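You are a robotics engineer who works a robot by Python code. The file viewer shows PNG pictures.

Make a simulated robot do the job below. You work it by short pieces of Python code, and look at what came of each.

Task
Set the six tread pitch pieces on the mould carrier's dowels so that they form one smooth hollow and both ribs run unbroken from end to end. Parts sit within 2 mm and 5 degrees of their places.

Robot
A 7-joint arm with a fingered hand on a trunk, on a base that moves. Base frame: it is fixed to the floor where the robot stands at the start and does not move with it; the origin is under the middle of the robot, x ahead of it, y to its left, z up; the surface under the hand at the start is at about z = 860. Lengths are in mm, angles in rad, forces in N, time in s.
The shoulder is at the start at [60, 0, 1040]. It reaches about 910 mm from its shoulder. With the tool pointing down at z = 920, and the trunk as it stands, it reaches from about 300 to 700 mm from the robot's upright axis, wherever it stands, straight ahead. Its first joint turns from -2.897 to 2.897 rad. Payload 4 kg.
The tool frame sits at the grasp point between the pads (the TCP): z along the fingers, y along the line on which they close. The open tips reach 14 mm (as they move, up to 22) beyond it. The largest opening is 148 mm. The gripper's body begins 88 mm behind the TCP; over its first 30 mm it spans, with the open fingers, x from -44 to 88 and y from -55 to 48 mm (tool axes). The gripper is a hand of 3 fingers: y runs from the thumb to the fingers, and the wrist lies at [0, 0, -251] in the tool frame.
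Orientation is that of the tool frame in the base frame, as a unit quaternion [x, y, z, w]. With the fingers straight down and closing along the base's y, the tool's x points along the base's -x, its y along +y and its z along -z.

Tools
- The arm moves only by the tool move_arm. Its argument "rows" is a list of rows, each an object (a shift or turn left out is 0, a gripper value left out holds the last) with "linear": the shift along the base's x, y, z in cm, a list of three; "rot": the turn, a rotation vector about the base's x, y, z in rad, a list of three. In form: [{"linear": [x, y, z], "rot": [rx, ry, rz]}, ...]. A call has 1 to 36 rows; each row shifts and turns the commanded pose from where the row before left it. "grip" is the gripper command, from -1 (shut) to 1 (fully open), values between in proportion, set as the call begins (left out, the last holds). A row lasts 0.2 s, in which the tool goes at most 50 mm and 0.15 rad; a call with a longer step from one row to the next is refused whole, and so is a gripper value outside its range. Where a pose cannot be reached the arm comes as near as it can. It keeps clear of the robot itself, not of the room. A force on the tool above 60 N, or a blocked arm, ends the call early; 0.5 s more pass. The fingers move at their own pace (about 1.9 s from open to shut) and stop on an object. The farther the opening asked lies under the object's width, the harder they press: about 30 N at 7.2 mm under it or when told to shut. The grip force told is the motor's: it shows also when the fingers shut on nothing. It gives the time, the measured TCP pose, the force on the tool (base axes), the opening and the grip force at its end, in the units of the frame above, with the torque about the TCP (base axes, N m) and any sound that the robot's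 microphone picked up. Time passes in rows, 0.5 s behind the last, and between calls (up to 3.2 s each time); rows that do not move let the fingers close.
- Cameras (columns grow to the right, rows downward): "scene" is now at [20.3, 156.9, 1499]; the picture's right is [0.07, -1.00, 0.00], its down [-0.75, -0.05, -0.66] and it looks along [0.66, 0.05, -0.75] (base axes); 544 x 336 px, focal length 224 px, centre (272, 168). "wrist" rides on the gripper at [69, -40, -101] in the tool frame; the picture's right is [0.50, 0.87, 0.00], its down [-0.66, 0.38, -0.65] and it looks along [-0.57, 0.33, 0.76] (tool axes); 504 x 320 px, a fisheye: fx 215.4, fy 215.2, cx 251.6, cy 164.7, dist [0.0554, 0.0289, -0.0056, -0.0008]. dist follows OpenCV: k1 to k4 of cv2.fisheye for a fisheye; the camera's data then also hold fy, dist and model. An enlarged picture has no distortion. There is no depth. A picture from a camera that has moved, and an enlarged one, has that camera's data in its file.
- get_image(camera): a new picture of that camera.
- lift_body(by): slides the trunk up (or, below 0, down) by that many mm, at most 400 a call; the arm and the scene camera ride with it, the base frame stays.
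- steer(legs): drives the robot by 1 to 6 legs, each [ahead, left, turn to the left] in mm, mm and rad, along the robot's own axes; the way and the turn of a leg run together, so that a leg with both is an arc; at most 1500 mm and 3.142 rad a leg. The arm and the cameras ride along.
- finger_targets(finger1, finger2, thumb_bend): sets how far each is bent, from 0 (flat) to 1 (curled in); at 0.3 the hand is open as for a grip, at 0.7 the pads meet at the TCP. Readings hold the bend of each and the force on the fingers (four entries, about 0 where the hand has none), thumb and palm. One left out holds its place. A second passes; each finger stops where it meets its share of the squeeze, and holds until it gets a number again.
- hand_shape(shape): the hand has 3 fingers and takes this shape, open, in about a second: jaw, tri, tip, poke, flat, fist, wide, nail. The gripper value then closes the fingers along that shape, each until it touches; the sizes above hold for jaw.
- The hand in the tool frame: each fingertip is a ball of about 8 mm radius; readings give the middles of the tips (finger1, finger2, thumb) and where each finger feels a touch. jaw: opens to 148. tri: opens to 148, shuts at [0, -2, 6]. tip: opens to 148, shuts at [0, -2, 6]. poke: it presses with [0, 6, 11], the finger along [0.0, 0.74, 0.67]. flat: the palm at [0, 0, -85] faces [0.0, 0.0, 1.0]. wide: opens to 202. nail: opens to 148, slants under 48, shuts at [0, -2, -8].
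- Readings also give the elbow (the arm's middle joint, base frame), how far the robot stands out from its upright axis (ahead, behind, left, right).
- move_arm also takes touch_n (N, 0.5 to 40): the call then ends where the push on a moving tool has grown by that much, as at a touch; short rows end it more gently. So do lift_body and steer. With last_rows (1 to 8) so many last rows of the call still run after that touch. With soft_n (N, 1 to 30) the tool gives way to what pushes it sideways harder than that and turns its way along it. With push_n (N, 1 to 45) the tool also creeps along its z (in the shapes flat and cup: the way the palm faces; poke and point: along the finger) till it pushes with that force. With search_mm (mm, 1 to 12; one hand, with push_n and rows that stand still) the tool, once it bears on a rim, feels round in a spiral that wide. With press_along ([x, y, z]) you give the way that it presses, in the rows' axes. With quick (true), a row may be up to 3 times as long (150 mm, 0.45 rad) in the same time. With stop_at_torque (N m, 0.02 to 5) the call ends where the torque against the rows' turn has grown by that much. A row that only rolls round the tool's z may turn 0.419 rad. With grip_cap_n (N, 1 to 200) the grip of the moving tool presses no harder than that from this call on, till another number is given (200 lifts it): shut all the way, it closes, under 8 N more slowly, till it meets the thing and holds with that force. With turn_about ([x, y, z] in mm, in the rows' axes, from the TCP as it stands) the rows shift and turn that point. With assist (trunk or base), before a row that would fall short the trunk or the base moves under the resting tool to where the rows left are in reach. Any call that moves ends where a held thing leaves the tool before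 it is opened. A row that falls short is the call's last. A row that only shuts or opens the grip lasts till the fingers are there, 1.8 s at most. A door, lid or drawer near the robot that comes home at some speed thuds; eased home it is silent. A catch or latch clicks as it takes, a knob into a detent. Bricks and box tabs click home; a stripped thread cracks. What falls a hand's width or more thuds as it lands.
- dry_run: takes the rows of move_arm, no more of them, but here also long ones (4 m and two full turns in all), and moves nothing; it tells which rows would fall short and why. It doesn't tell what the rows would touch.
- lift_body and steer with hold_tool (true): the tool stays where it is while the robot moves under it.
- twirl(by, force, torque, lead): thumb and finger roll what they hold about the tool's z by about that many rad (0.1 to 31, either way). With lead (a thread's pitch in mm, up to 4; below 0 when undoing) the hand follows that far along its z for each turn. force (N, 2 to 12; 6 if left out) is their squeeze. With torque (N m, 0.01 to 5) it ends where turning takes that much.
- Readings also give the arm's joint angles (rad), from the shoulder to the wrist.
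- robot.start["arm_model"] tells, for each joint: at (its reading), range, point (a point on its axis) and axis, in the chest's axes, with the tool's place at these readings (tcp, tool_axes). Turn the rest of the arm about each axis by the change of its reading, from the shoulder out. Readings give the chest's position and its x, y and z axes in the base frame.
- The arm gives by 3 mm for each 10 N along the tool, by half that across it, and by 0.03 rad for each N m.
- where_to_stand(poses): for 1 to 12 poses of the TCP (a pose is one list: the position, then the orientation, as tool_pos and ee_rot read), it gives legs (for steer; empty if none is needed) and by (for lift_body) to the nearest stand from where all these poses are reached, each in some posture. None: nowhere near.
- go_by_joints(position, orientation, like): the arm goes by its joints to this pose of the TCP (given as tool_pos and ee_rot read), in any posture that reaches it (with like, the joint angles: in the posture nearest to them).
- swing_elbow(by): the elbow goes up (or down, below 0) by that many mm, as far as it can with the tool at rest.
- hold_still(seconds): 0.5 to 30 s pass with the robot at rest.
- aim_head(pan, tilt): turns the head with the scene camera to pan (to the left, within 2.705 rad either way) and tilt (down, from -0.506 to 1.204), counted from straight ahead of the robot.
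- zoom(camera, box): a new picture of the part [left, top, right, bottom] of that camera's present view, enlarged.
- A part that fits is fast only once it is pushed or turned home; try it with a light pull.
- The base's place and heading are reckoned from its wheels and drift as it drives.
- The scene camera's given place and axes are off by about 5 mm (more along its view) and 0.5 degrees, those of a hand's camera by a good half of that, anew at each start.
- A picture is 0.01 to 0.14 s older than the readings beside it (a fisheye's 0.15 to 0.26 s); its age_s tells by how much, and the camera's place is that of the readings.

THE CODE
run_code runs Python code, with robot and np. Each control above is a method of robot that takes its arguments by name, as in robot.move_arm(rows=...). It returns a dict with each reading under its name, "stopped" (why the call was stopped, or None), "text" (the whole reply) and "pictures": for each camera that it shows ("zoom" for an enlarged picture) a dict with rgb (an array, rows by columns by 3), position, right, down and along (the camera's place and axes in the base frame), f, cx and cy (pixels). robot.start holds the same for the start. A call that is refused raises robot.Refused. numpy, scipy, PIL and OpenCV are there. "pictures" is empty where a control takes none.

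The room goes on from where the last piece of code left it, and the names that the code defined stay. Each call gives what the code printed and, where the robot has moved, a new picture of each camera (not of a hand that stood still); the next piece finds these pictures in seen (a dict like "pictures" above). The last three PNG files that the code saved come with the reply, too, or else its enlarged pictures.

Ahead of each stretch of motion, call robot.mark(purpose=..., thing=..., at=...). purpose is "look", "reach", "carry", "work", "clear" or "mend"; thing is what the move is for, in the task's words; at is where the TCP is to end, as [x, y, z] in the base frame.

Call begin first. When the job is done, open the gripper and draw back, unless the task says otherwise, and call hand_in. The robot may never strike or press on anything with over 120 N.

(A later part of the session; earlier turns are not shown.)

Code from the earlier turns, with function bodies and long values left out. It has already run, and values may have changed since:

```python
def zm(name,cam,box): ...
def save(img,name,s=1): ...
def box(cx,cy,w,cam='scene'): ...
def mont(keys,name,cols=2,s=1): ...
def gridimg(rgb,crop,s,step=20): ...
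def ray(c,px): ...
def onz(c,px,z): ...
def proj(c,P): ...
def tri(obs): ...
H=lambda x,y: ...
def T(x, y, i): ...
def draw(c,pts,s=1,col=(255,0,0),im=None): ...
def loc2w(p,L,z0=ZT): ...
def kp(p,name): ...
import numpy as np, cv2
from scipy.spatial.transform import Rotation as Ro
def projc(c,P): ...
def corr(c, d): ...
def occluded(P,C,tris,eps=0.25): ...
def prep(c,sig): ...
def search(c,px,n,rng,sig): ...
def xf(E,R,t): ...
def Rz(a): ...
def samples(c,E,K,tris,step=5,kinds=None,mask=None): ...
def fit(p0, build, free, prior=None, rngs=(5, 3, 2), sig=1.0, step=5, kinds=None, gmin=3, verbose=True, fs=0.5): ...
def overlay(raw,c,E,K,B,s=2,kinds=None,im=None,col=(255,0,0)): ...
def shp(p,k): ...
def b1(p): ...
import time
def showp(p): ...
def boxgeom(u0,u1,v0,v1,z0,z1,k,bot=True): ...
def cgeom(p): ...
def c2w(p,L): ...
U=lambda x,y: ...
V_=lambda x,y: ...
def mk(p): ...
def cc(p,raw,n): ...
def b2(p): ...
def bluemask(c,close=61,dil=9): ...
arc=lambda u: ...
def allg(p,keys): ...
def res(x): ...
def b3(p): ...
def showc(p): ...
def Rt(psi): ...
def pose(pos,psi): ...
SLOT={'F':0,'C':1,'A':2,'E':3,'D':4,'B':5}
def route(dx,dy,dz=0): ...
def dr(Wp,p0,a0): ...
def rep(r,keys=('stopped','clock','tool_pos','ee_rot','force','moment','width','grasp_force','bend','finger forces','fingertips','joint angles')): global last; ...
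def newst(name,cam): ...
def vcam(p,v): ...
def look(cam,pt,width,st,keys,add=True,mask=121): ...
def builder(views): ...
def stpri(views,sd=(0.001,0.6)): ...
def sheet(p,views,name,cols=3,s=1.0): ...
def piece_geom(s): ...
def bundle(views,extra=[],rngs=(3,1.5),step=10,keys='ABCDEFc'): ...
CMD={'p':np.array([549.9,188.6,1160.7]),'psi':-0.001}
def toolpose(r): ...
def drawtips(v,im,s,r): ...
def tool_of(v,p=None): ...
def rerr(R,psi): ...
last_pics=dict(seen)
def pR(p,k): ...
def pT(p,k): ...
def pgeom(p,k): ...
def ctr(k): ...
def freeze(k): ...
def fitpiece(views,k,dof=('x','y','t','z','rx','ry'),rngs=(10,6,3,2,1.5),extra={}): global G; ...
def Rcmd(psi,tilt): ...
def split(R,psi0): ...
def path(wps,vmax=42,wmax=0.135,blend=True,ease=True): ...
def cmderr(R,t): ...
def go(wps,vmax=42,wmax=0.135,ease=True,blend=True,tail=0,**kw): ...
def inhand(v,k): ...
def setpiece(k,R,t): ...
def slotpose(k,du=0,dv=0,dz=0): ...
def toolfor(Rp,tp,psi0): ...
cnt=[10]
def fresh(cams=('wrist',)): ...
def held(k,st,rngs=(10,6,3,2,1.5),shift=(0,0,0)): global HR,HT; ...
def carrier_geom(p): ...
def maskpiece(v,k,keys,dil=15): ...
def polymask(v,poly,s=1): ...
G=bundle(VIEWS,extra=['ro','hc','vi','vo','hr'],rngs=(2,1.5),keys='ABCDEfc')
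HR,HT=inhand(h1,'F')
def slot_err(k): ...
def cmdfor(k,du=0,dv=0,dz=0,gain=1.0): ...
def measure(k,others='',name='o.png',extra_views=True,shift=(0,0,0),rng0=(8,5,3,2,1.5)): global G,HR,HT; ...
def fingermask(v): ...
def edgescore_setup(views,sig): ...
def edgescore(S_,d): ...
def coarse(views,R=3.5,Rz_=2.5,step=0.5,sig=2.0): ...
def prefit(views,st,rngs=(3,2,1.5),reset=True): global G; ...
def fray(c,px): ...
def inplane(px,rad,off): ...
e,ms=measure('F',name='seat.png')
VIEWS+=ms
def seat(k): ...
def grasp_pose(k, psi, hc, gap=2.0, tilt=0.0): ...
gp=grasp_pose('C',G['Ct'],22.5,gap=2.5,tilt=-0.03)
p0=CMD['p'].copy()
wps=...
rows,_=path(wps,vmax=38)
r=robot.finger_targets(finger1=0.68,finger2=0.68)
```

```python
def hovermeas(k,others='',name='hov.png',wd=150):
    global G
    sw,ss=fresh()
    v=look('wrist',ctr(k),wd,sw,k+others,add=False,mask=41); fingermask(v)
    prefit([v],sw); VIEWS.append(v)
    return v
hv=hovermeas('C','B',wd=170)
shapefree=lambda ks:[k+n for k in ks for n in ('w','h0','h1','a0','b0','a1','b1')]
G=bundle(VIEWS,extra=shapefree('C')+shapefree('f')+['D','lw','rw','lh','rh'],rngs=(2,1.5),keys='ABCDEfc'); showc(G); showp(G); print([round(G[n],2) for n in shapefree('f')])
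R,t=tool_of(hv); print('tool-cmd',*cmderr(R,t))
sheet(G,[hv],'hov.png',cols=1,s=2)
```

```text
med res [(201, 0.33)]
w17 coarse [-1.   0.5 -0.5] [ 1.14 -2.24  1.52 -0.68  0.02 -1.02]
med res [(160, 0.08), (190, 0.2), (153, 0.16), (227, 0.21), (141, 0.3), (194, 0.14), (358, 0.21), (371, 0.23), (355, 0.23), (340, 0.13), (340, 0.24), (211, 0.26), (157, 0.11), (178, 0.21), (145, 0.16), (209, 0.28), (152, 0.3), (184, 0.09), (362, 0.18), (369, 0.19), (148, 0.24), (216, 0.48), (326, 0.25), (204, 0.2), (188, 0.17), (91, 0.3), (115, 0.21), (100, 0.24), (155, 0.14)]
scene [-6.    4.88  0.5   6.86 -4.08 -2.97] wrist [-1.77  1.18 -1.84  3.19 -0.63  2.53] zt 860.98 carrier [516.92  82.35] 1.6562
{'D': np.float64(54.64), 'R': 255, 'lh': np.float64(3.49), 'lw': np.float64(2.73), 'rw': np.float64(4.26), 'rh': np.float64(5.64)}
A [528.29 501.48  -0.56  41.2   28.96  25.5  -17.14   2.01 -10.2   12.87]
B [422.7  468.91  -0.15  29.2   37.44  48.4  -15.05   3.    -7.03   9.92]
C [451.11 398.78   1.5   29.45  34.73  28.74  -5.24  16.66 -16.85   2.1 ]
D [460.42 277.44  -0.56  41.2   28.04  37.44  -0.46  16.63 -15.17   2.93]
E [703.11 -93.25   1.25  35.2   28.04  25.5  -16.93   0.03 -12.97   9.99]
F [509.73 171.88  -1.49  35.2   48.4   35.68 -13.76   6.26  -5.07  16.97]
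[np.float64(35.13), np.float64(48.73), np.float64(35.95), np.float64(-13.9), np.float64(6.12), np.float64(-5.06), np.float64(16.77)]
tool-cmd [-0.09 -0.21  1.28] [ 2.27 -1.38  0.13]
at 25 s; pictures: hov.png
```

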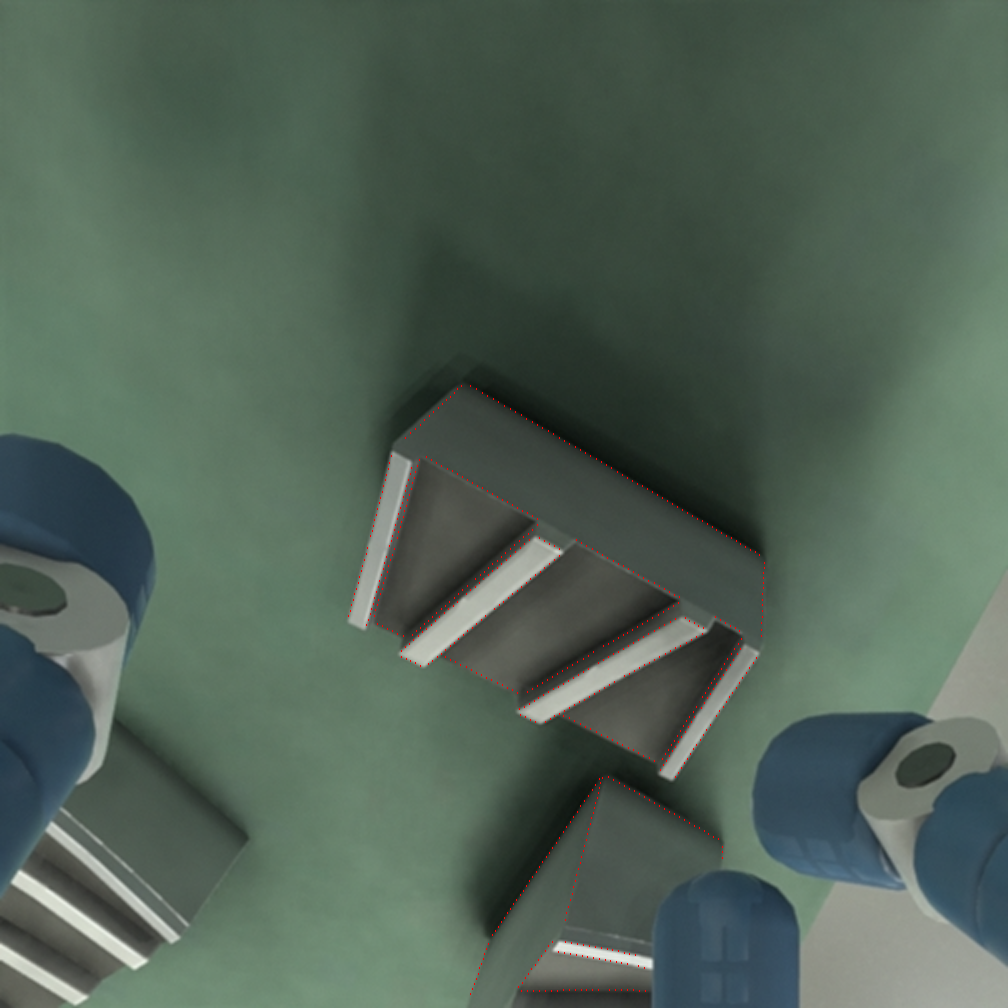

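```python
def descend_grip(k,psi,hc,tilt,v,cap=20,gap=2.0):
    R,t=tool_of(v); off,_=cmderr(R,t)
    gp=grasp_pose(k,psi,hc,gap=gap,tilt=tilt); p=gp[0]-off*[0.7,0.7,0.7]; print('grasp',gp,'cmd',p)
    r=go([(p+[0,0,22],gp[1],gp[2]),(p,gp[1],gp[2])],vmax=12,touch_n=8,grip_cap_n=cap)
    return r
r=descend_grip('C',G['Ct'],22.5,-0.03,hv)
if r['stopped'] is None and max(r['finger forces'])<1.5:
    r=robot.finger_targets(thumb_bend=0.52); rep(r)
```

```text
grasp (array([419.91, 401.07, 889.46]), np.float64(1.497608175055804), array([-0.03,  0.  ,  0.  ])) cmd [419.98 401.22 888.57]
stopped: None | clock: 27.3 | tool_pos: [419.8, 400.3, 888.9] | ee_rot: [-0.68, 0.733, -0.009, 0.01] | force: [0.1, -0.2, 0.1] | moment: [0.04, 0.0, 0.01] | width: 70.6 | grasp_force: 0.1 | bend: [0.68, 0.68, 0.35] | finger forces: [0.0, 0.1, 0.1, 0.0, 0.0, 0.0] | fingertips: [[10.2, 5.7, 5.9], [-9.1, 6.0, 6.1], [0.3, -79.2, 5.8]] | joint angles: [-0.332, 0.471, 0.735, 1.977, -0.454, 0.841, -1.751]
   joints allow a turn about the tool's z of : [5.934, -1.745]
rows 6 cmd {'p': array([419.98, 401.22, 888.57]), 'psi': np.float64(1.497608175055804), 'tilt': array([-0.03,  0.  ,  0.  ])} meas-cmd [-0.18 -0.92  0.33] [ 2.65  3.01 -1.76]
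stopped: None | clock: 28.5 | tool_pos: [419.3, 400.7, 889.4] | ee_rot: [-0.681, 0.732, -0.009, 0.01] | force: [0.4, -0.6, 3.6] | moment: [0.0, 0.04, 0.02] | width: 51.7 | grasp_force: 17.7 | bend: [0.66, 0.66, 0.5] | finger forces: [9.1, 8.9, 0.0, 0.0, 18.8, 0.1] | fingertips: [[9.7, 11.1, 7.3], [-10.4, 10.5, 8.3], [0.5, -55.5, 8.8]] | joint angles: [-0.33, 0.468, 0.737, 1.976, -0.452, 0.843, -1.754]
   mean force : [0.73, -0.17, 1.82]
   touch : [[9.8, 4.5, 7.3], [-9.2, 4.8, 7.5], [-0.4, -50.8, 7.0]]
at 29 s; pictures: scene, wrist
```

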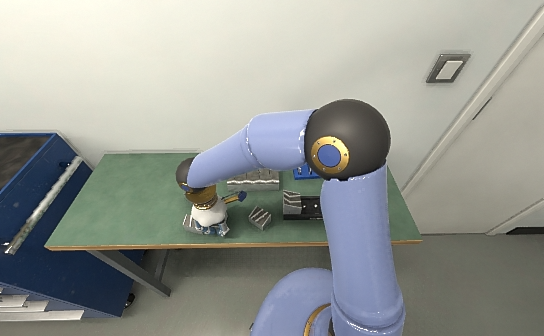

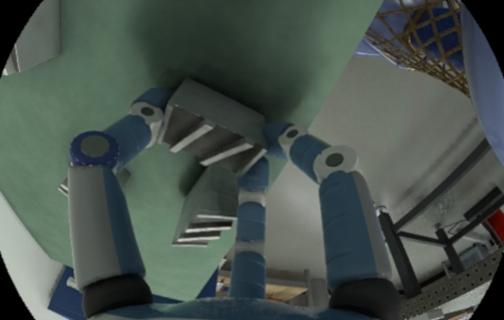

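```python
def held_first(k,psi):
    global G,HR,HT
    freeze(k); sw,ss=fresh(); R0,t0=pR(G,k),pT(G,k); R,t=tool_of(dict(raw=last_pics['wrist'],st=sw))
    tc=np.array(last['touch']); d=Rt(psi)[:,1]; mid=t+R@np.array([0,(tc[:2,1].mean()+tc[2,1])/2,7])
    t0=t0+d*((mid-t0)@d); setpiece(k,R0,t0)
    v=look('wrist',ctr(k)+[0,0,8],150,sw,k,add=False,mask=41); fingermask(v); best=None; G0=dict(G)
    for a in (0.02,0.07,0.12):
        G=dict(G0); dR=Ro.from_rotvec(R[:,0]*a).as_matrix(); setpiece(k,dR@R0,t0-d*a*25+[0,0,a*20])
        dd=coarse([v],R=3,Rz_=2,step=1.0,sig=3); setpiece(k,pR(G,k),pT(G,k)+dd)
        fitpiece([v],k,rngs=(6,4,2,1.5)); s=edgescore(edgescore_setup([v],1.5),np.zeros(3)); print(a,dd,s)
        if best is None or s>best[0]: best=(s,dict(G))
    G=best[1]; HR,HT=inhand(v,k); sheet(G,[v],'held.png',cols=1,s=1.7); return v
v=held_first('C',CMD['psi'])
hov=toolfor(*slotpose('C',du=-5,dz=24),-1.49); print(hov)
```

```text
med res [(315, 0.19)]
C [442.78 399.25 862.38] yaw 1.5000 tilt mrad [-18.15 -29.58] sd [0.09 0.07 2.04 0.11 1.82 2.91]
0.02 [0. 1. 0.] 360.1044026589174
med res [(314, 0.19)]
C [442.79 399.25 862.38] yaw 1.4999 tilt mrad [-18.14 -29.82] sd [0.09 0.07 2.04 0.11 1.82 2.9 ]
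0.07 [0. 0. 0.] 359.5567001635345
med res [(314, 0.19)]
C [442.8  399.25 862.38] yaw 1.4998 tilt mrad [-18.12 -30.05] sd [0.09 0.07 2.04 0.11 1.82 2.89]
0.12 [ 0. -1.  0.] 359.2225451346054
in hand [  1.17 -23.34  27.68] yaw 0.003 up [ 15.8    1.93 999.87] | tool [418.8  402.19 889.38] tool-cmd [-1.17  0.97  0.81] [-0.06  1.11 -0.02]
(array([535.75, 135.36, 928.72]), np.float64(-1.4879932013639754), array([ 0.  , -0.02,  0.  ]))
at 29 s; pictures: held.png
```

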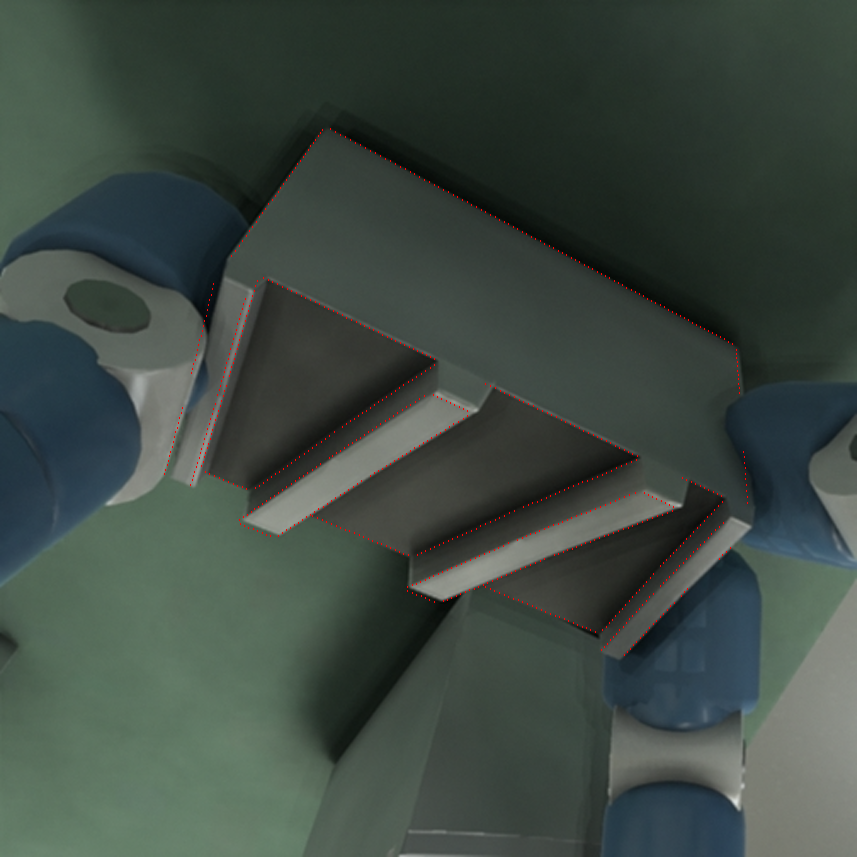

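```python
hov=toolfor(*slotpose('C',du=-5,dz=22),-1.49); hov=(hov[0],hov[1],np.array([0.02,-0.01,0]))
robot.mark(purpose='carry',thing='second tread pitch piece to the second dowel',at=[float(x) for x in toolfor(*slotpose('C'),-1.49)[0]])
p0=CMD['p'].copy(); a0=CMD['psi']
wps=[(p0+[0,0,25],a0),(p0+[0,-3,70],a0-0.05),(np.r_[p0[:2]+[15,-35],987],a0-0.45),(np.r_[hov[0][:2]+[0,-3],987],hov[1]+0.12,hov[2]),(hov[0]+[0,0,25],hov[1],hov[2]),hov]
rows,_=path(wps,vmax=30); t_=robot.dry_run(rows=rows)['text']; print(len(rows),t_)
if t_.startswith('every row'): r=go(wps,vmax=30,tail=1)
```

```text
26 every row is in reach
fingertips at the last pose, as now bent (base frame): [[546.0, 147.0, 920.0], [547.0, 127.0, 919.0], [481.0, 131.0, 917.0]]
stopped: None | clock: 34.1 | tool_pos: [534.5, 133.0, 925.3] | ee_rot: [0.677, 0.736, 0.004, 0.013] | force: [0.2, 0.2, -2.2] | moment: [0.02, -0.03, 0.0] | width: 51.9 | grasp_force: 17.9 | bend: [0.66, 0.66, 0.5] | finger forces: [9.7, 8.8, 0.1, 0.0, 18.6, 0.0] | fingertips: [[9.7, 11.1, 7.3], [-10.4, 10.5, 8.3], [0.5, -55.5, 8.8]] | joint angles: [0.037, 0.202, 0.243, 2.1, -0.089, 0.824, 0.175]
   touch : [[10.1, 4.6, 6.6], [-10.3, 5.1, 7.1], [-0.2, -51.1, 7.0]]
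   joints allow a turn about the tool's z of : [2.967, -4.189]
rows 27 cmd {'p': array([535.75, 135.36, 926.72]), 'psi': np.float64(-1.4879932013639754), 'tilt': array([ 0.02, -0.01,  0.  ])} meas-cmd [-1.25 -2.36 -1.42] [-3.42 -3.78  0.64]
at 34 s; pictures: scene, wrist
```

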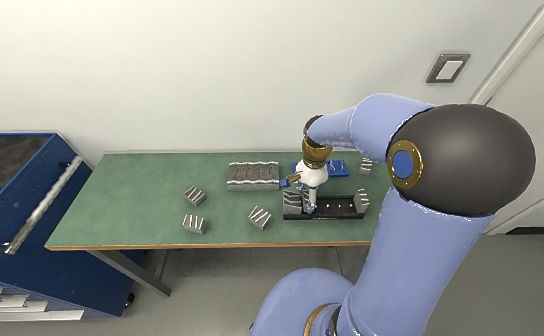

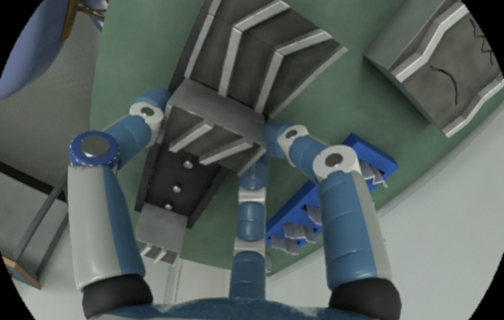

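```python
e,ms=measure('C','F')
```

```text
med res [(287, 0.33)]
C [511.89 132.19 896.35] yaw -1.4818 tilt mrad [ 15.41 -14.14] sd [0.1  0.09 2.46 0.12 2.04 3.29]
in hand [  1.33 -23.78  28.06] yaw 0.006 up [ 27.39   7.63 999.6 ] | tool [535.02 133.15 924.97] tool-cmd [-0.74 -2.2  -1.75] [-2.95 -3.26  0.27]
med res [(465, 0.44), (403, 0.28)]
w19 coarse [-1.   0.  -1.5] [ 3.84 -2.53  0.02  0.86  2.12 -0.74]
med res [(288, 0.36), (200, 0.29)]
C [512.58 131.97 898.04] yaw -1.4841 tilt mrad [18.   -9.06] sd [0.08 0.07 2.02 0.1  1.63 2.69]
in hand [  1.3  -23.8   28.12] yaw 0.005 up [ 27.99   8.96 999.57] | tool [535.83 132.88 926.64] tool-cmd [ 0.08 -2.48 -0.09] [-0.83  0.47 -1.39]
C offset u,v,z [-7.19  0.09 21.06] rot u,v,z mrad [-10.57 -17.15   1.31]
at 34 s; pictures: o.png
```

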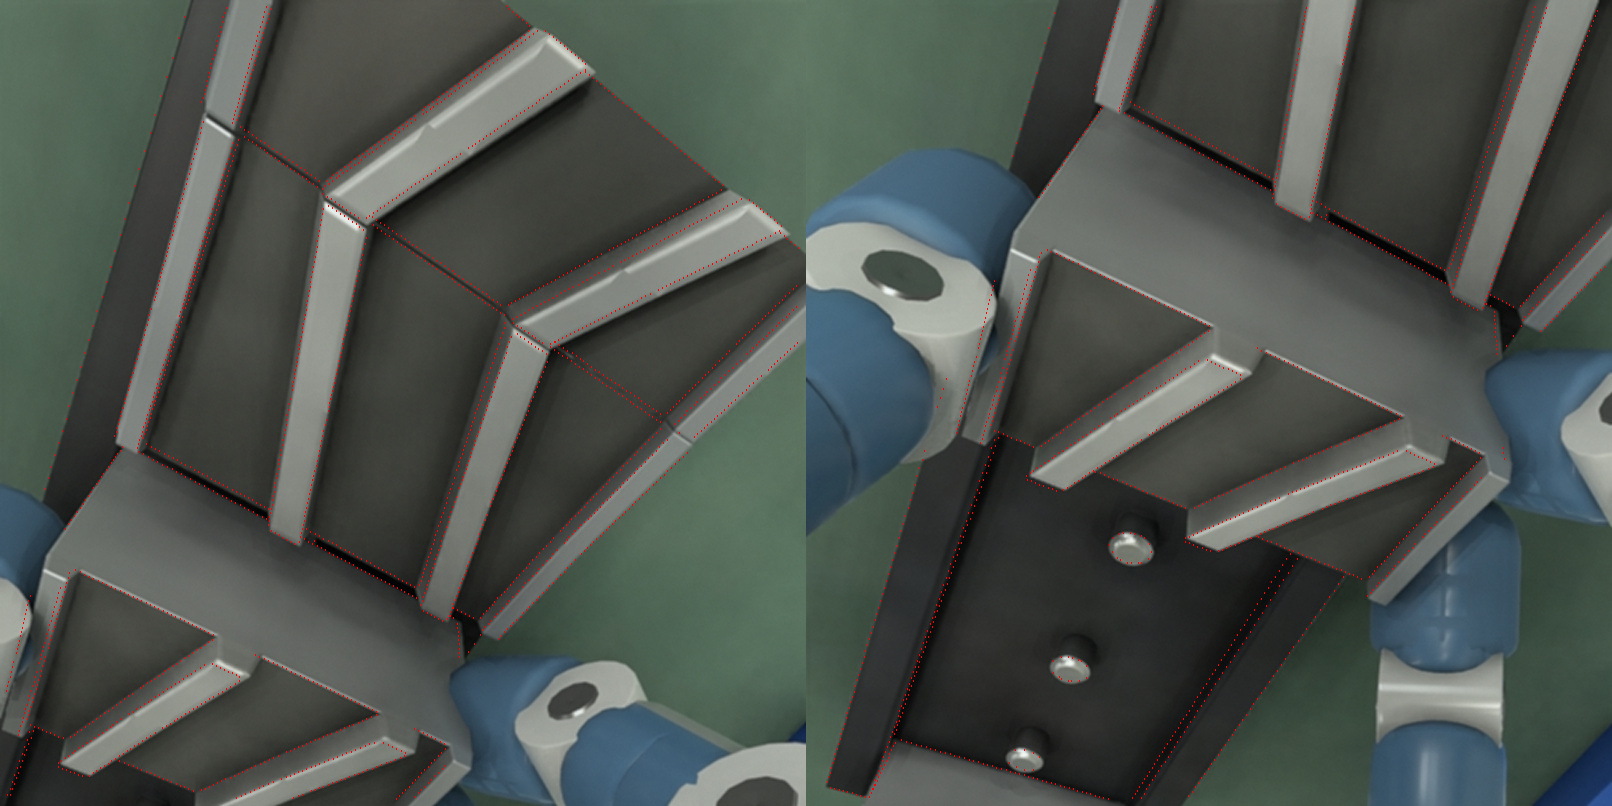

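```python
VIEWS+=ms
w=cmdfor('C',du=-0.8,dz=11,gain=0.7); print(w)
r=go([w],vmax=6,tail=1)
```

```text
(array([535.48, 142.07, 916.47]), np.float64(-1.488755051000048), array([ 0.01, -0.02,  0.  ]))
stopped: None | clock: 35.2 | tool_pos: [534.4, 141.8, 915.8] | ee_rot: [0.677, 0.736, -0.002, 0.014] | force: [0.4, 0.0, -1.2] | moment: [0.0, -0.05, 0.03] | width: 51.9 | grasp_force: 18.3 | bend: [0.66, 0.66, 0.5] | finger forces: [9.7, 8.7, 0.0, 0.0, 18.3, 0.1] | fingertips: [[9.7, 11.1, 7.3], [-10.4, 10.5, 8.3], [0.5, -55.5, 8.8]] | joint angles: [0.009, 0.23, 0.246, 2.096, -0.112, 0.812, 0.222]
   touch : [[10.2, 4.9, 6.4], [-10.6, 5.1, 6.7], [-0.2, -51.3, 7.1]]
   joints allow a turn about the tool's z of : [2.967, -4.189]
rows 4 cmd {'p': array([535.48, 142.07, 916.47]), 'psi': np.float64(-1.488755051000048), 'tilt': array([ 0.01, -0.02,  0.  ])} meas-cmd [-1.08 -0.27 -0.67] [-1.   -3.47  1.45]
at 35 s; pictures: scene, wrist
```

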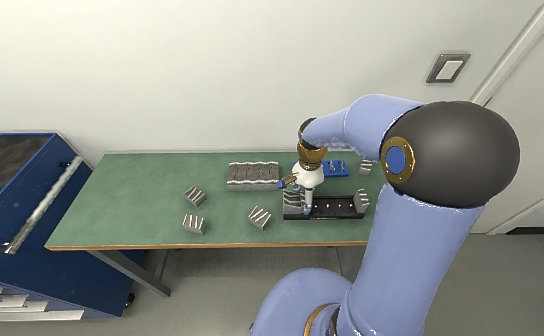

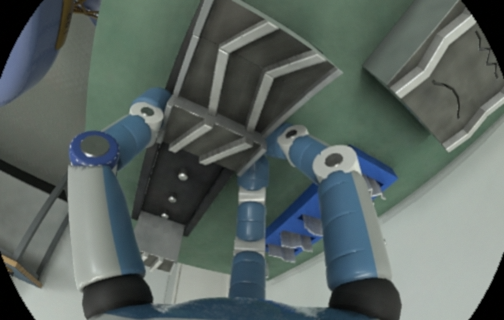

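```python
e,ms=measure('C','F')
def scenecheck(k,others,name='sc.png',wd=60):
    ss='s%d'%cnt[0]
    v=look('scene',pT(G,k)+[0,0,15],wd,ss,'c'+others+k,add=False,mask=31)
    m=maskpiece(v,k,'c'+others); prefit([m],ss); sheet(G,[v],name,cols=1,s=2.2); return v
sv=scenecheck('C','F')
```

```text
med res [(259, 0.33)]
C [512.73 138.83 887.21] yaw -1.4797 tilt mrad [  3.91 -16.5 ] sd [0.12 0.17 2.63 0.13 3.03 3.82]
in hand [  1.1  -23.6   28.24] yaw 0.008 up [ 25.83   1.85 999.66] | tool [535.75 140.31 915.9 ] tool-cmd [ 0.27 -1.76 -0.56] [-0.78 -6.07  1.04]
med res [(531, 0.51), (407, 0.29)]
w20 coarse [ 0.  -1.  -1.5] [ 2.93 -4.12 -2.41  1.06  0.59 -1.13]
med res [(258, 0.35), (175, 0.32)]
C [512.61 139.64 888.32] yaw -1.4811 tilt mrad [ 4.24 -9.47] sd [0.11 0.14 2.22 0.11 2.47 3.27]
in hand [  1.1  -23.62  28.25] yaw 0.007 up [ 26.54   3.32 999.64] | tool [535.82 141.11 916.9 ] tool-cmd [ 0.33 -0.96  0.43] [-1.03 -0.56  0.04]
C offset u,v,z [ 0.45 -0.59 11.34] rot u,v,z mrad [-9.81 -3.39  4.23]
med res [(504, 0.3)]
s20 coarse [ 0.5  0.  -1.5] [-0.93  1.14  1.29 -0.66 -1.55 -2.47]
at 35 s; pictures: o.png, sc.png
```

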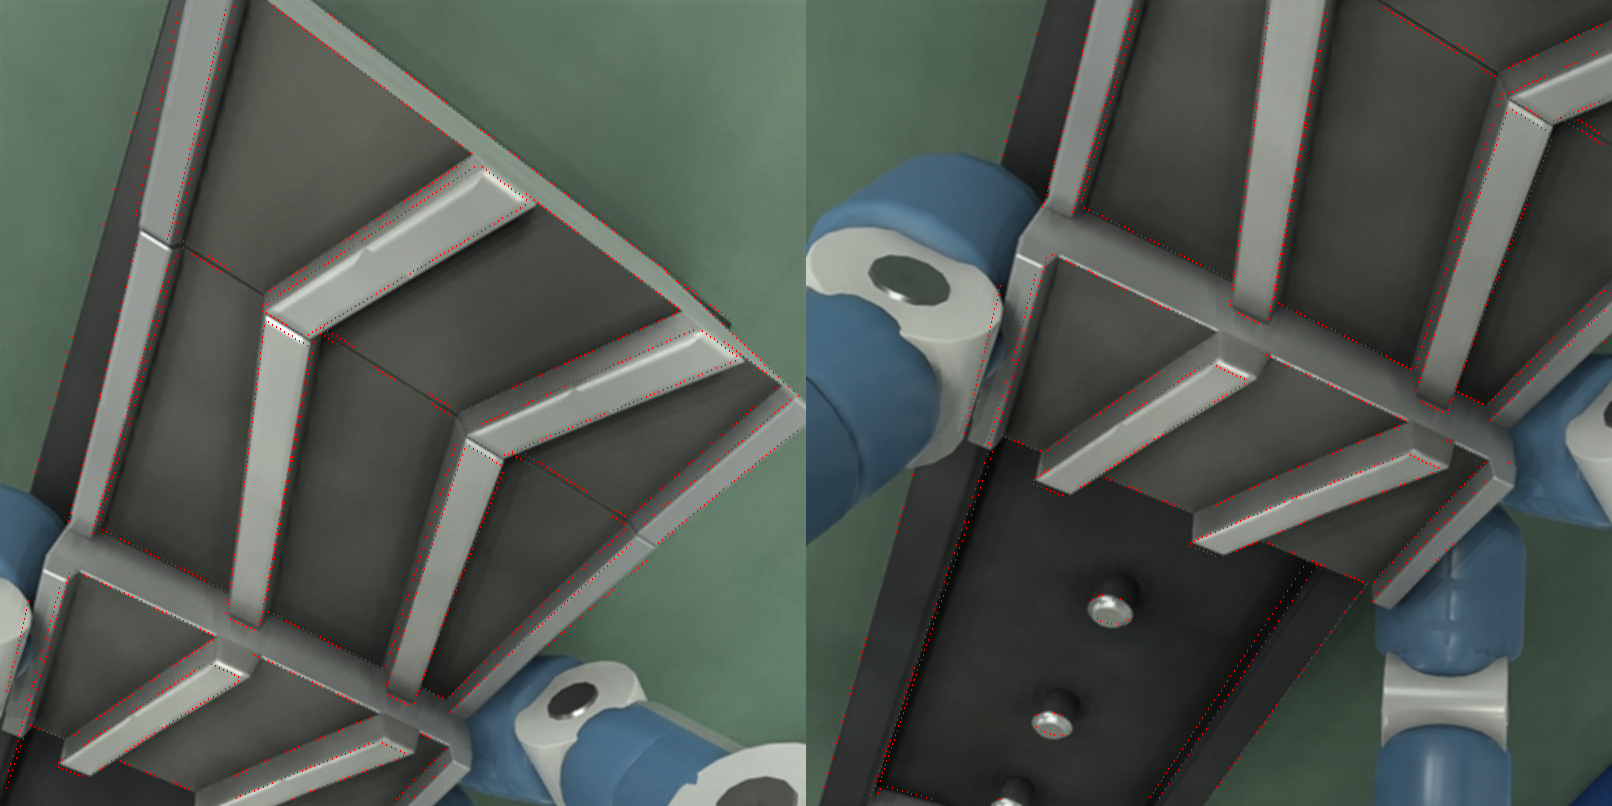

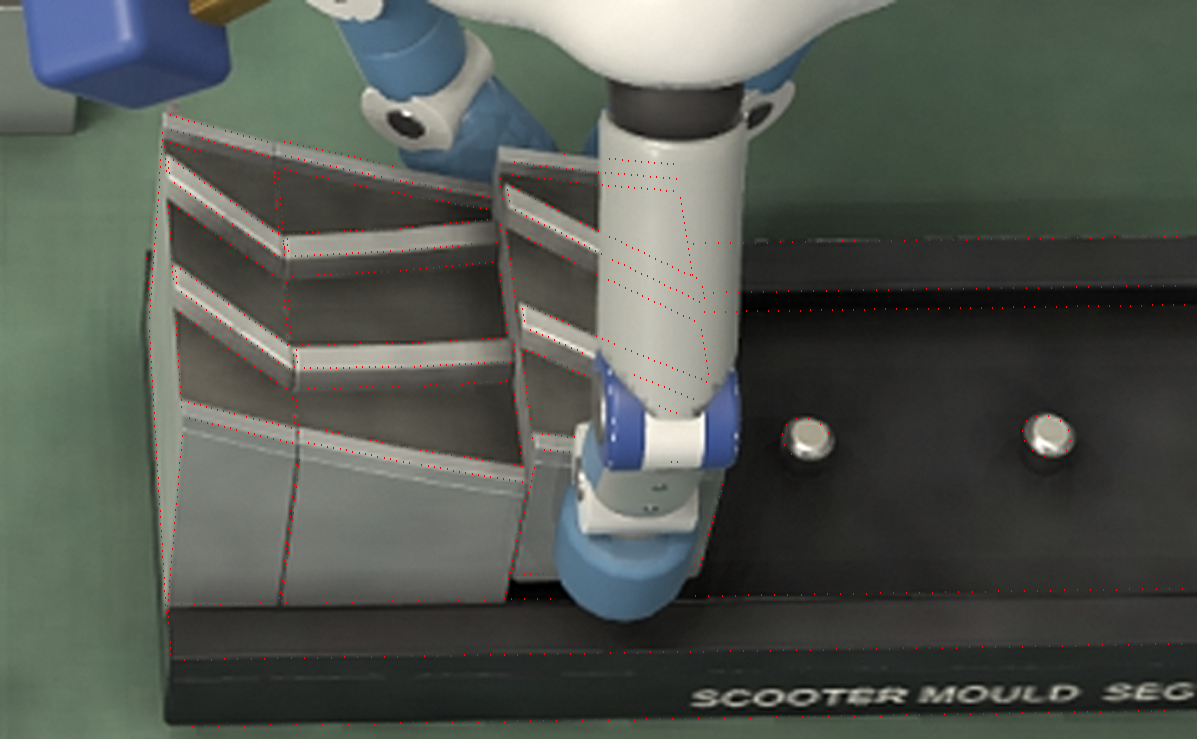

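```python
VIEWS+=ms
w1=cmdfor('C',du=0.1,dv=-0.1,dz=9.5,gain=0.5); w2=cmdfor('C',du=0.1,dv=-0.1,dz=-1.5,gain=0.5)
r=go([w1,w2],vmax=2.2,blend=False,ease=False,touch_n=8,tail=2)
```

```text
stopped: None | clock: 37.0 | tool_pos: [533.6, 141.9, 905.9] | ee_rot: [0.677, 0.736, -0.005, 0.011] | force: [0.4, 1.0, 5.0] | moment: [0.03, 0.08, 0.0] | width: 51.5 | grasp_force: 19.1 | bend: [0.67, 0.66, 0.5] | finger forces: [10.0, 8.8, 0.0, 0.1, 18.6, 0.0] | fingertips: [[9.5, 10.0, 6.8], [-10.3, 10.8, 7.1], [0.5, -55.5, 8.8]] | joint angles: [0.005, 0.257, 0.241, 2.101, -0.119, 0.792, 0.227]
   mean force : [0.1, 0.11, 5.15]
   touch : [[9.7, 5.4, 6.4], [-9.5, 4.7, 7.3], [0.5, -51.2, 6.9]]
   joints allow a turn about the tool's z of : [2.967, -4.189]
rows 8 cmd {'p': array([535.16, 141.69, 903.51]), 'psi': np.float64(-1.4908035236655233), 'tilt': array([ 0.01, -0.02,  0.  ])} meas-cmd [-1.56  0.21  2.39] [0.77 0.27 3.47]
at 37 s; pictures: scene, wrist
```

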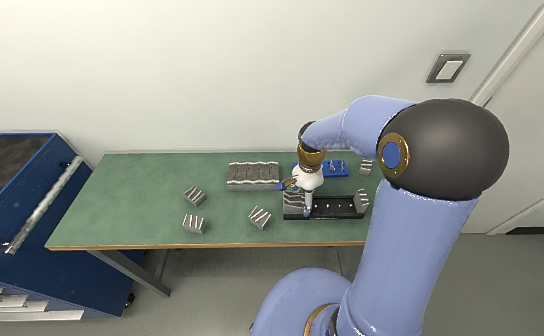

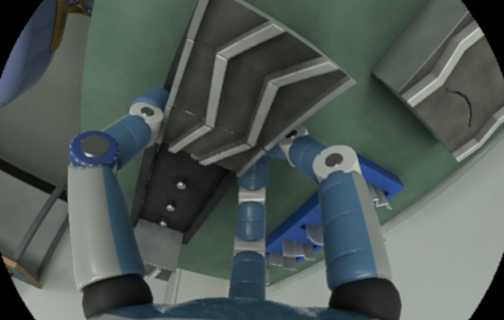

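```python
e,ms=measure('C','F'); sv=scenecheck('C','F')
```

```text
med res [(268, 0.31)]
C [510.36 139.16 876.32] yaw -1.4942 tilt mrad [-3.43  8.34] sd [0.11 0.17 2.57 0.13 3.25 3.28]
in hand [  1.04 -23.94  27.74] yaw -0.005 up [ 17.84  16.04 999.71] | tool [534.04 140.63 904.25] tool-cmd [-1.12 -1.06  0.74] [3.13 0.54 1.88]
med res [(507, 0.41), (390, 0.4)]
w21 coarse [-1.5  0.  -1.5] [-1.38 -0.5  -1.24  0.84  1.55 -0.45]
med res [(266, 0.31), (181, 0.25)]
C [511.5  138.83 877.86] yaw -1.4935 tilt mrad [-3.8   9.73] sd [0.09 0.14 2.14 0.11 2.71 2.73]
in hand [  1.15 -23.98  27.68] yaw -0.005 up [ 19.38  17.1  999.67] | tool [535.24 140.26 905.73] tool-cmd [ 0.08 -1.42  2.22] [1.32 0.75 2.47]
C offset u,v,z [-0.27  0.58  0.89] rot u,v,z mrad [10.01  3.   -8.1 ]
med res [(491, 0.27)]
s21 coarse [-0.5  0.  -0.5] [-0.68  1.27  1.59 -0.77 -1.43 -1.08]
at 37 s; pictures: o.png, sc.png
```

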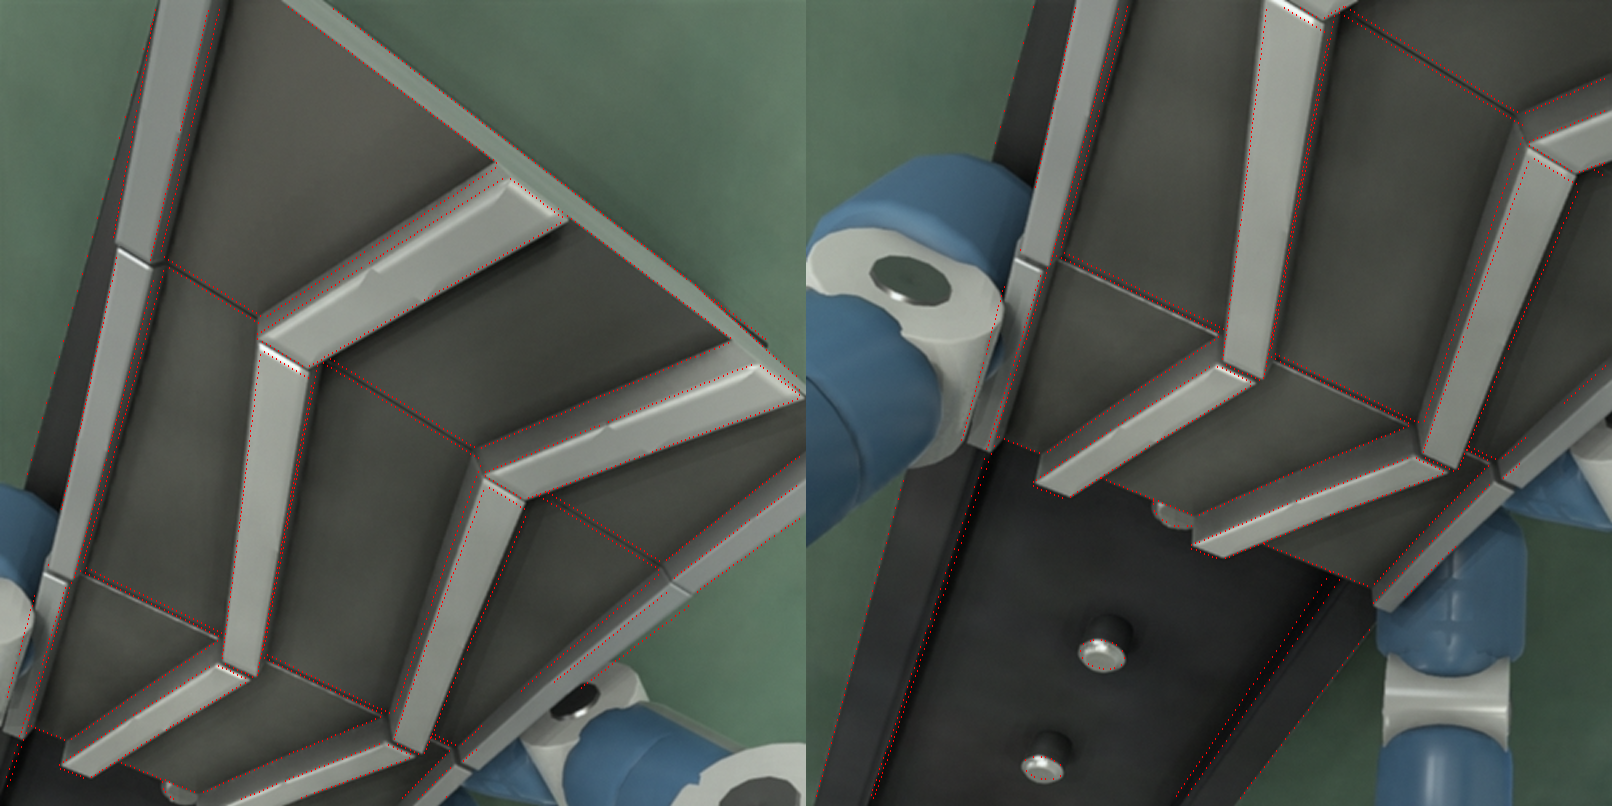

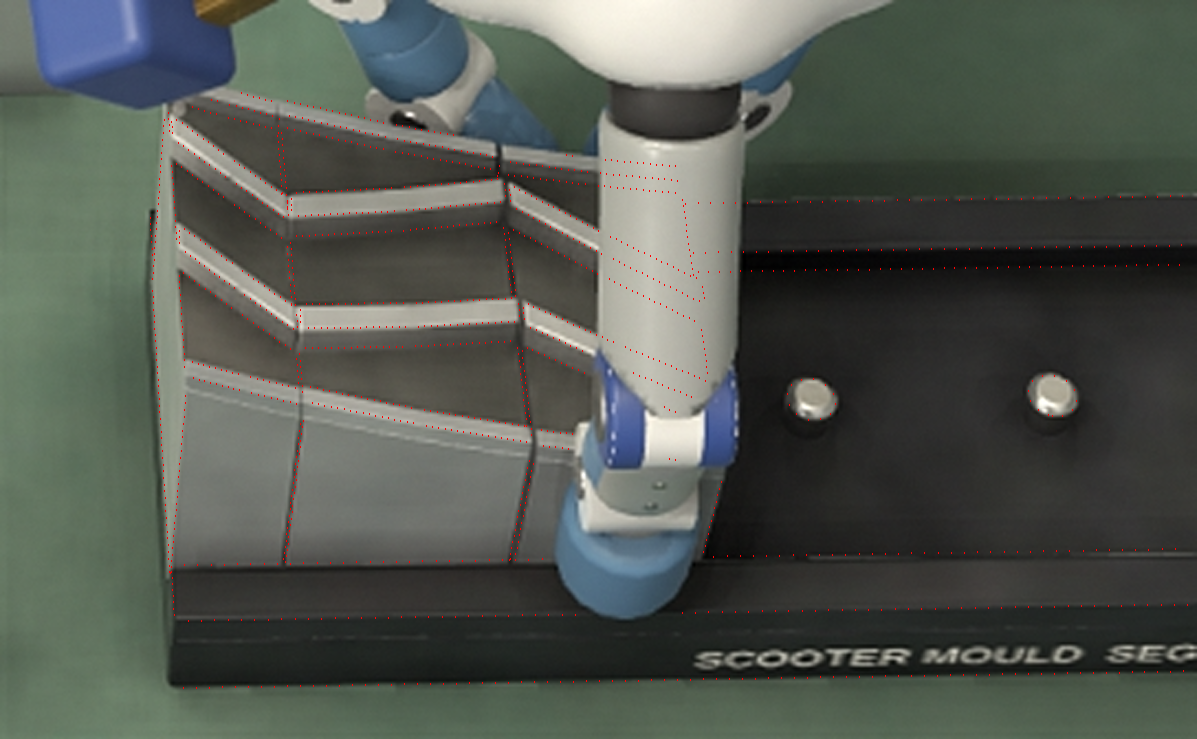

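```python
robot.mark(purpose='clear',thing='second tread pitch piece',at=[float(x) for x in CMD['p']+[3,0,60]])
r=robot.finger_targets(finger1=0.565,finger2=0.565,thumb_bend=0.30); rep(r)
G['Ch0']+=0.8; G['Ch1']+=0.4; seat('C')
gp=grasp_pose('A',G['At'],20.5,gap=2.0,tilt=-0.03); print(gp)
p0=CMD['p'].copy(); a0=CMD['psi']
wps=[(p0+[3,0,35],a0),(p0+[5,5,75],a0+0.02),(np.r_[p0[:2]+[6,70],985],a0+0.2),(np.r_[gp[0][:2]+[0,-30],950],gp[1]-0.03,gp[2]),(np.r_[gp[0][:2],925],gp[1],gp[2])]
rows,_=path(wps,vmax=40); t_=robot.dry_run(rows=rows)['text']; print(len(rows),t_)
if t_.startswith('every row') and max(r['finger forces'])<1:
    robot.mark(purpose='reach',thing='third tread pitch piece (wide, low)',at=[float(x) for x in gp[0]])
    r=go(wps,vmax=40)
```

```text
stopped: None | clock: 38.3 | tool_pos: [534.3, 141.4, 904.4] | ee_rot: [0.677, 0.736, -0.004, 0.012] | force: [-0.2, 0.7, 0.0] | moment: [0.01, 0.0, 0.03] | width: 84.2 | grasp_force: 0.0 | bend: [0.56, 0.56, 0.33] | finger forces: [0.1, 0.1, 0.0, 0.0, 0.0, 0.0] | fingertips: [[28.0, 16.9, 6.4], [-28.7, 16.8, 5.7], [0.2, -77.9, 7.8]] | joint angles: [0.005, 0.258, 0.241, 2.105, -0.12, 0.784, 0.229]
   mean force : [0.23, -0.18, 1.31]
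(array([544.95, 527.95, 887.46]), np.float64(-0.5617797856139388), array([-0.03,  0.  ,  0.  ]))
13 every row is in reach
fingertips at the last pose, as now bent (base frame): [[530.0, 557.0, 919.0], [578.0, 527.0, 919.0], [503.0, 462.0, 921.0]]
stopped: None | clock: 42.1 | tool_pos: [546.0, 525.9, 927.2] | ee_rot: [0.279, 0.96, -0.015, -0.002] | force: [0.0, 0.0, 0.0] | moment: [0.0, 0.0, 0.02] | width: 92.5 | grasp_force: 0.0 | bend: [0.56, 0.56, 0.3] | finger forces: [0.1, 0.1, 0.0, 0.1, 0.0, 0.0] | fingertips: [[29.0, 17.4, 6.2], [-28.7, 16.8, 5.7], [-0.4, -86.6, 5.4]] | joint angles: [-0.665, 0.904, 0.466, 0.984, -0.375, 1.354, 0.056]
   joints allow a turn about the tool's z of : [3.316, -3.316]
rows 13 cmd {'p': array([544.95, 527.95, 925.  ]), 'psi': np.float64(-0.5617797856139388), 'tilt': array([-0.03,  0.  ,  0.  ])} meas-cmd [ 1.05 -2.05  2.2 ] [-2.36 -3.87 -3.82]
at 42 s; pictures: scene, wrist
```

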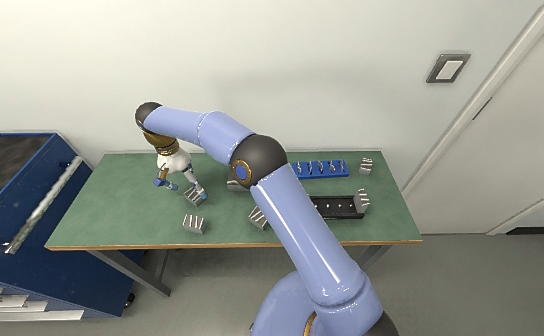

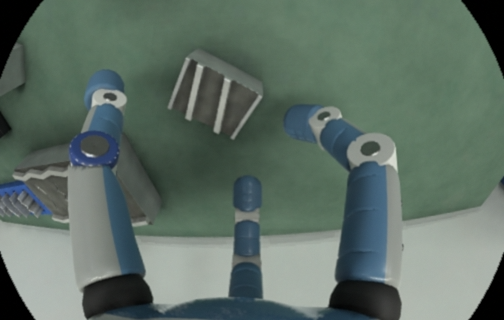

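```python
hv=hovermeas('A','',wd=150)
ss='s%d'%cnt[0]
sv=look('scene',c2w(G,[50,0,35]),75,ss,'cFC',add=False,mask=0); prefit([sv],ss); VIEWS.append(sv)
def rebundle(extra,keys):
    global G
    G=bundle(VIEWS,extra=extra,rngs=(2,1.5),keys=keys); showc(G); showp(G)
t0=time.time()
rebundle(shapefree('A')+shapefree('LR'),'ABDEfgc'); print(time.time()-t0)
R,t=tool_of(hv); print('tool-cmd',*cmderr(R,t))
sheet(G,[hv,sv],'hov.png',cols=2,s=1.7)
```

```text
med res [(248, 0.29)]
w22 coarse [-0.5  2.5 -0.5] [-0.52  1.45 -1.79 -2.7   0.58  0.34]
med res [(180, 0.18)]
s22 coarse [ 0.   0.  -0.5] [ 0.32  0.21  0.7  -0.3  -0.37 -1.71]
med res [(160, 0.11), (188, 0.19), (153, 0.16), (228, 0.21), (158, 0.29), (194, 0.13), (359, 0.22), (369, 0.22), (356, 0.22), (339, 0.13), (342, 0.25), (208, 0.28), (161, 0.11), (176, 0.23), (145, 0.16), (210, 0.29), (151, 0.31), (183, 0.08), (367, 0.19), (370, 0.19), (148, 0.23), (216, 0.46), (320, 0.3), (206, 0.31), (189, 0.19), (95, 0.33), (115, 0.15), (102, 0.2), (152, 0.15), (356, 0.25), (316, 0.23), (401, 0.21), (314, 0.17), (196, 0.2), (152, 0.23)]
scene [-6.87  6.34  2.34  6.05 -4.71 -2.87] wrist [-0.71 -0.73  0.13  2.99 -0.47  2.96] zt 860.16 carrier [516.98  82.25] 1.6539
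{'D': np.float64(54.64), 'R': 255, 'lh': np.float64(3.49), 'lw': np.float64(2.73), 'rw': np.float64(4.26), 'rh': np.float64(5.64)}
A [529.26 501.65  -0.57  41.45  28.85  25.63 -16.85   2.1  -10.03  12.92]
B [423.57 469.4   -0.16  29.2   37.44  48.4  -15.05   3.    -7.03   9.92]
C [512.06 139.14  -1.49  29.45  35.53  29.14  -5.24  16.66 -16.85   2.1 ]
D [460.9  277.63  -0.56  41.2   28.04  37.44  -0.46  16.63 -15.17   2.93]
E [702.81 -93.83   1.25  35.2   28.04  25.5  -16.93   0.03 -12.97   9.99]
F [509.73 171.88  -1.49  35.2   48.4   35.68 -13.76   6.26  -5.07  16.97]
39.473108530044556
tool-cmd [ 3.14 -1.96  1.3 ] [-2.81 -5.49 -5.2 ]
at 42 s; pictures: hov.png
```

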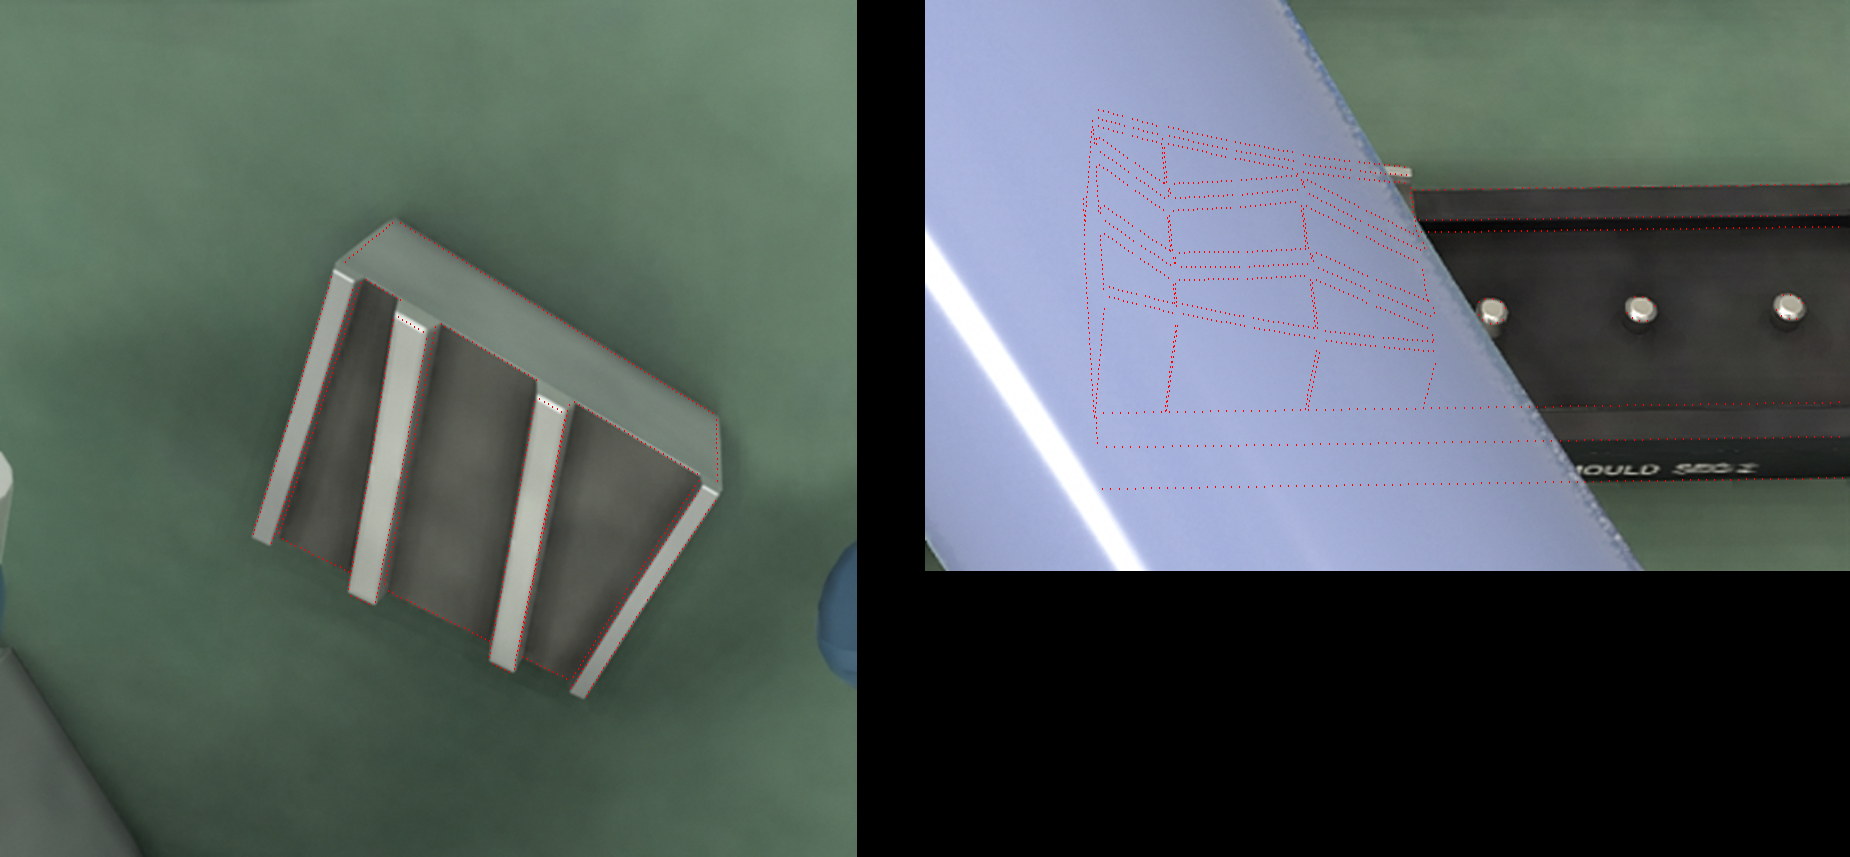

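```python
VIEWS=[v for v in VIEWS if v is not sv]
SEATED=set('FC')
_pR,_pT=pR,pT
def pR(p,k): return Rz(p['ct']+(0 if k=='E' else np.pi)+p.get(k+'dt',0)) if k in SEATED else _pR(p,k)
def pT(p,k): return c2w(p,[p['d%d'%SLOT[k]]+p.get(k+'du',0),p.get(k+'dv',0),p['hb']]) if k in SEATED else _pT(p,k)
r=descend_grip('A',G['At'],20.5,-0.03,hv)
if r['stopped'] is None and max(r['finger forces'])<1.5:
    r=robot.finger_targets(finger1=0.67,finger2=0.67,thumb_bend=0.52); rep(r)
```

```text
grasp (array([546.09, 528.01, 886.65]), np.float64(-0.5681892139421232), array([-0.03,  0.  ,  0.  ])) cmd [543.89 529.38 885.74]
stopped: None | clock: 44.2 | tool_pos: [544.7, 529.4, 885.8] | ee_rot: [0.279, 0.96, -0.015, -0.001] | force: [-0.4, 0.4, 0.0] | moment: [0.03, -0.02, -0.02] | width: 92.5 | grasp_force: 0.0 | bend: [0.56, 0.56, 0.3] | finger forces: [0.0, 0.1, 0.0, 0.2, 0.0, 0.0] | fingertips: [[29.0, 17.4, 6.2], [-28.7, 16.8, 5.7], [-0.4, -86.6, 5.4]] | joint angles: [-0.651, 0.951, 0.492, 1.037, -0.421, 1.272, 0.089]
   joints allow a turn about the tool's z of : [3.316, -3.316]
rows 5 cmd {'p': array([543.89, 529.38, 885.74]), 'psi': np.float64(-0.5681892139421232), 'tilt': array([-0.03,  0.  ,  0.  ])} meas-cmd [0.81 0.02 0.06] [-2.94 -5.78  2.62]
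stopped: None | clock: 45.5 | tool_pos: [544.6, 529.3, 886.0] | ee_rot: [0.279, 0.96, -0.014, -0.002] | force: [-0.1, -1.2, 0.5] | moment: [0.05, -0.01, 0.02] | width: 53.8 | grasp_force: 8.1 | bend: [0.65, 0.65, 0.51] | finger forces: [3.9, 3.9, 0.0, 0.1, 8.5, 0.0] | fingertips: [[13.4, 9.8, 6.6], [-12.5, 9.7, 7.0], [0.5, -56.9, 9.1]] | joint angles: [-0.651, 0.949, 0.492, 1.038, -0.421, 1.271, 0.089]
   mean force : [-0.02, -0.29, -0.17]
   touch : [[13.3, 3.9, 7.1], [-13.4, 3.6, 6.8], [-0.1, -52.0, 5.0]]
at 45 s; pictures: scene, wrist
```

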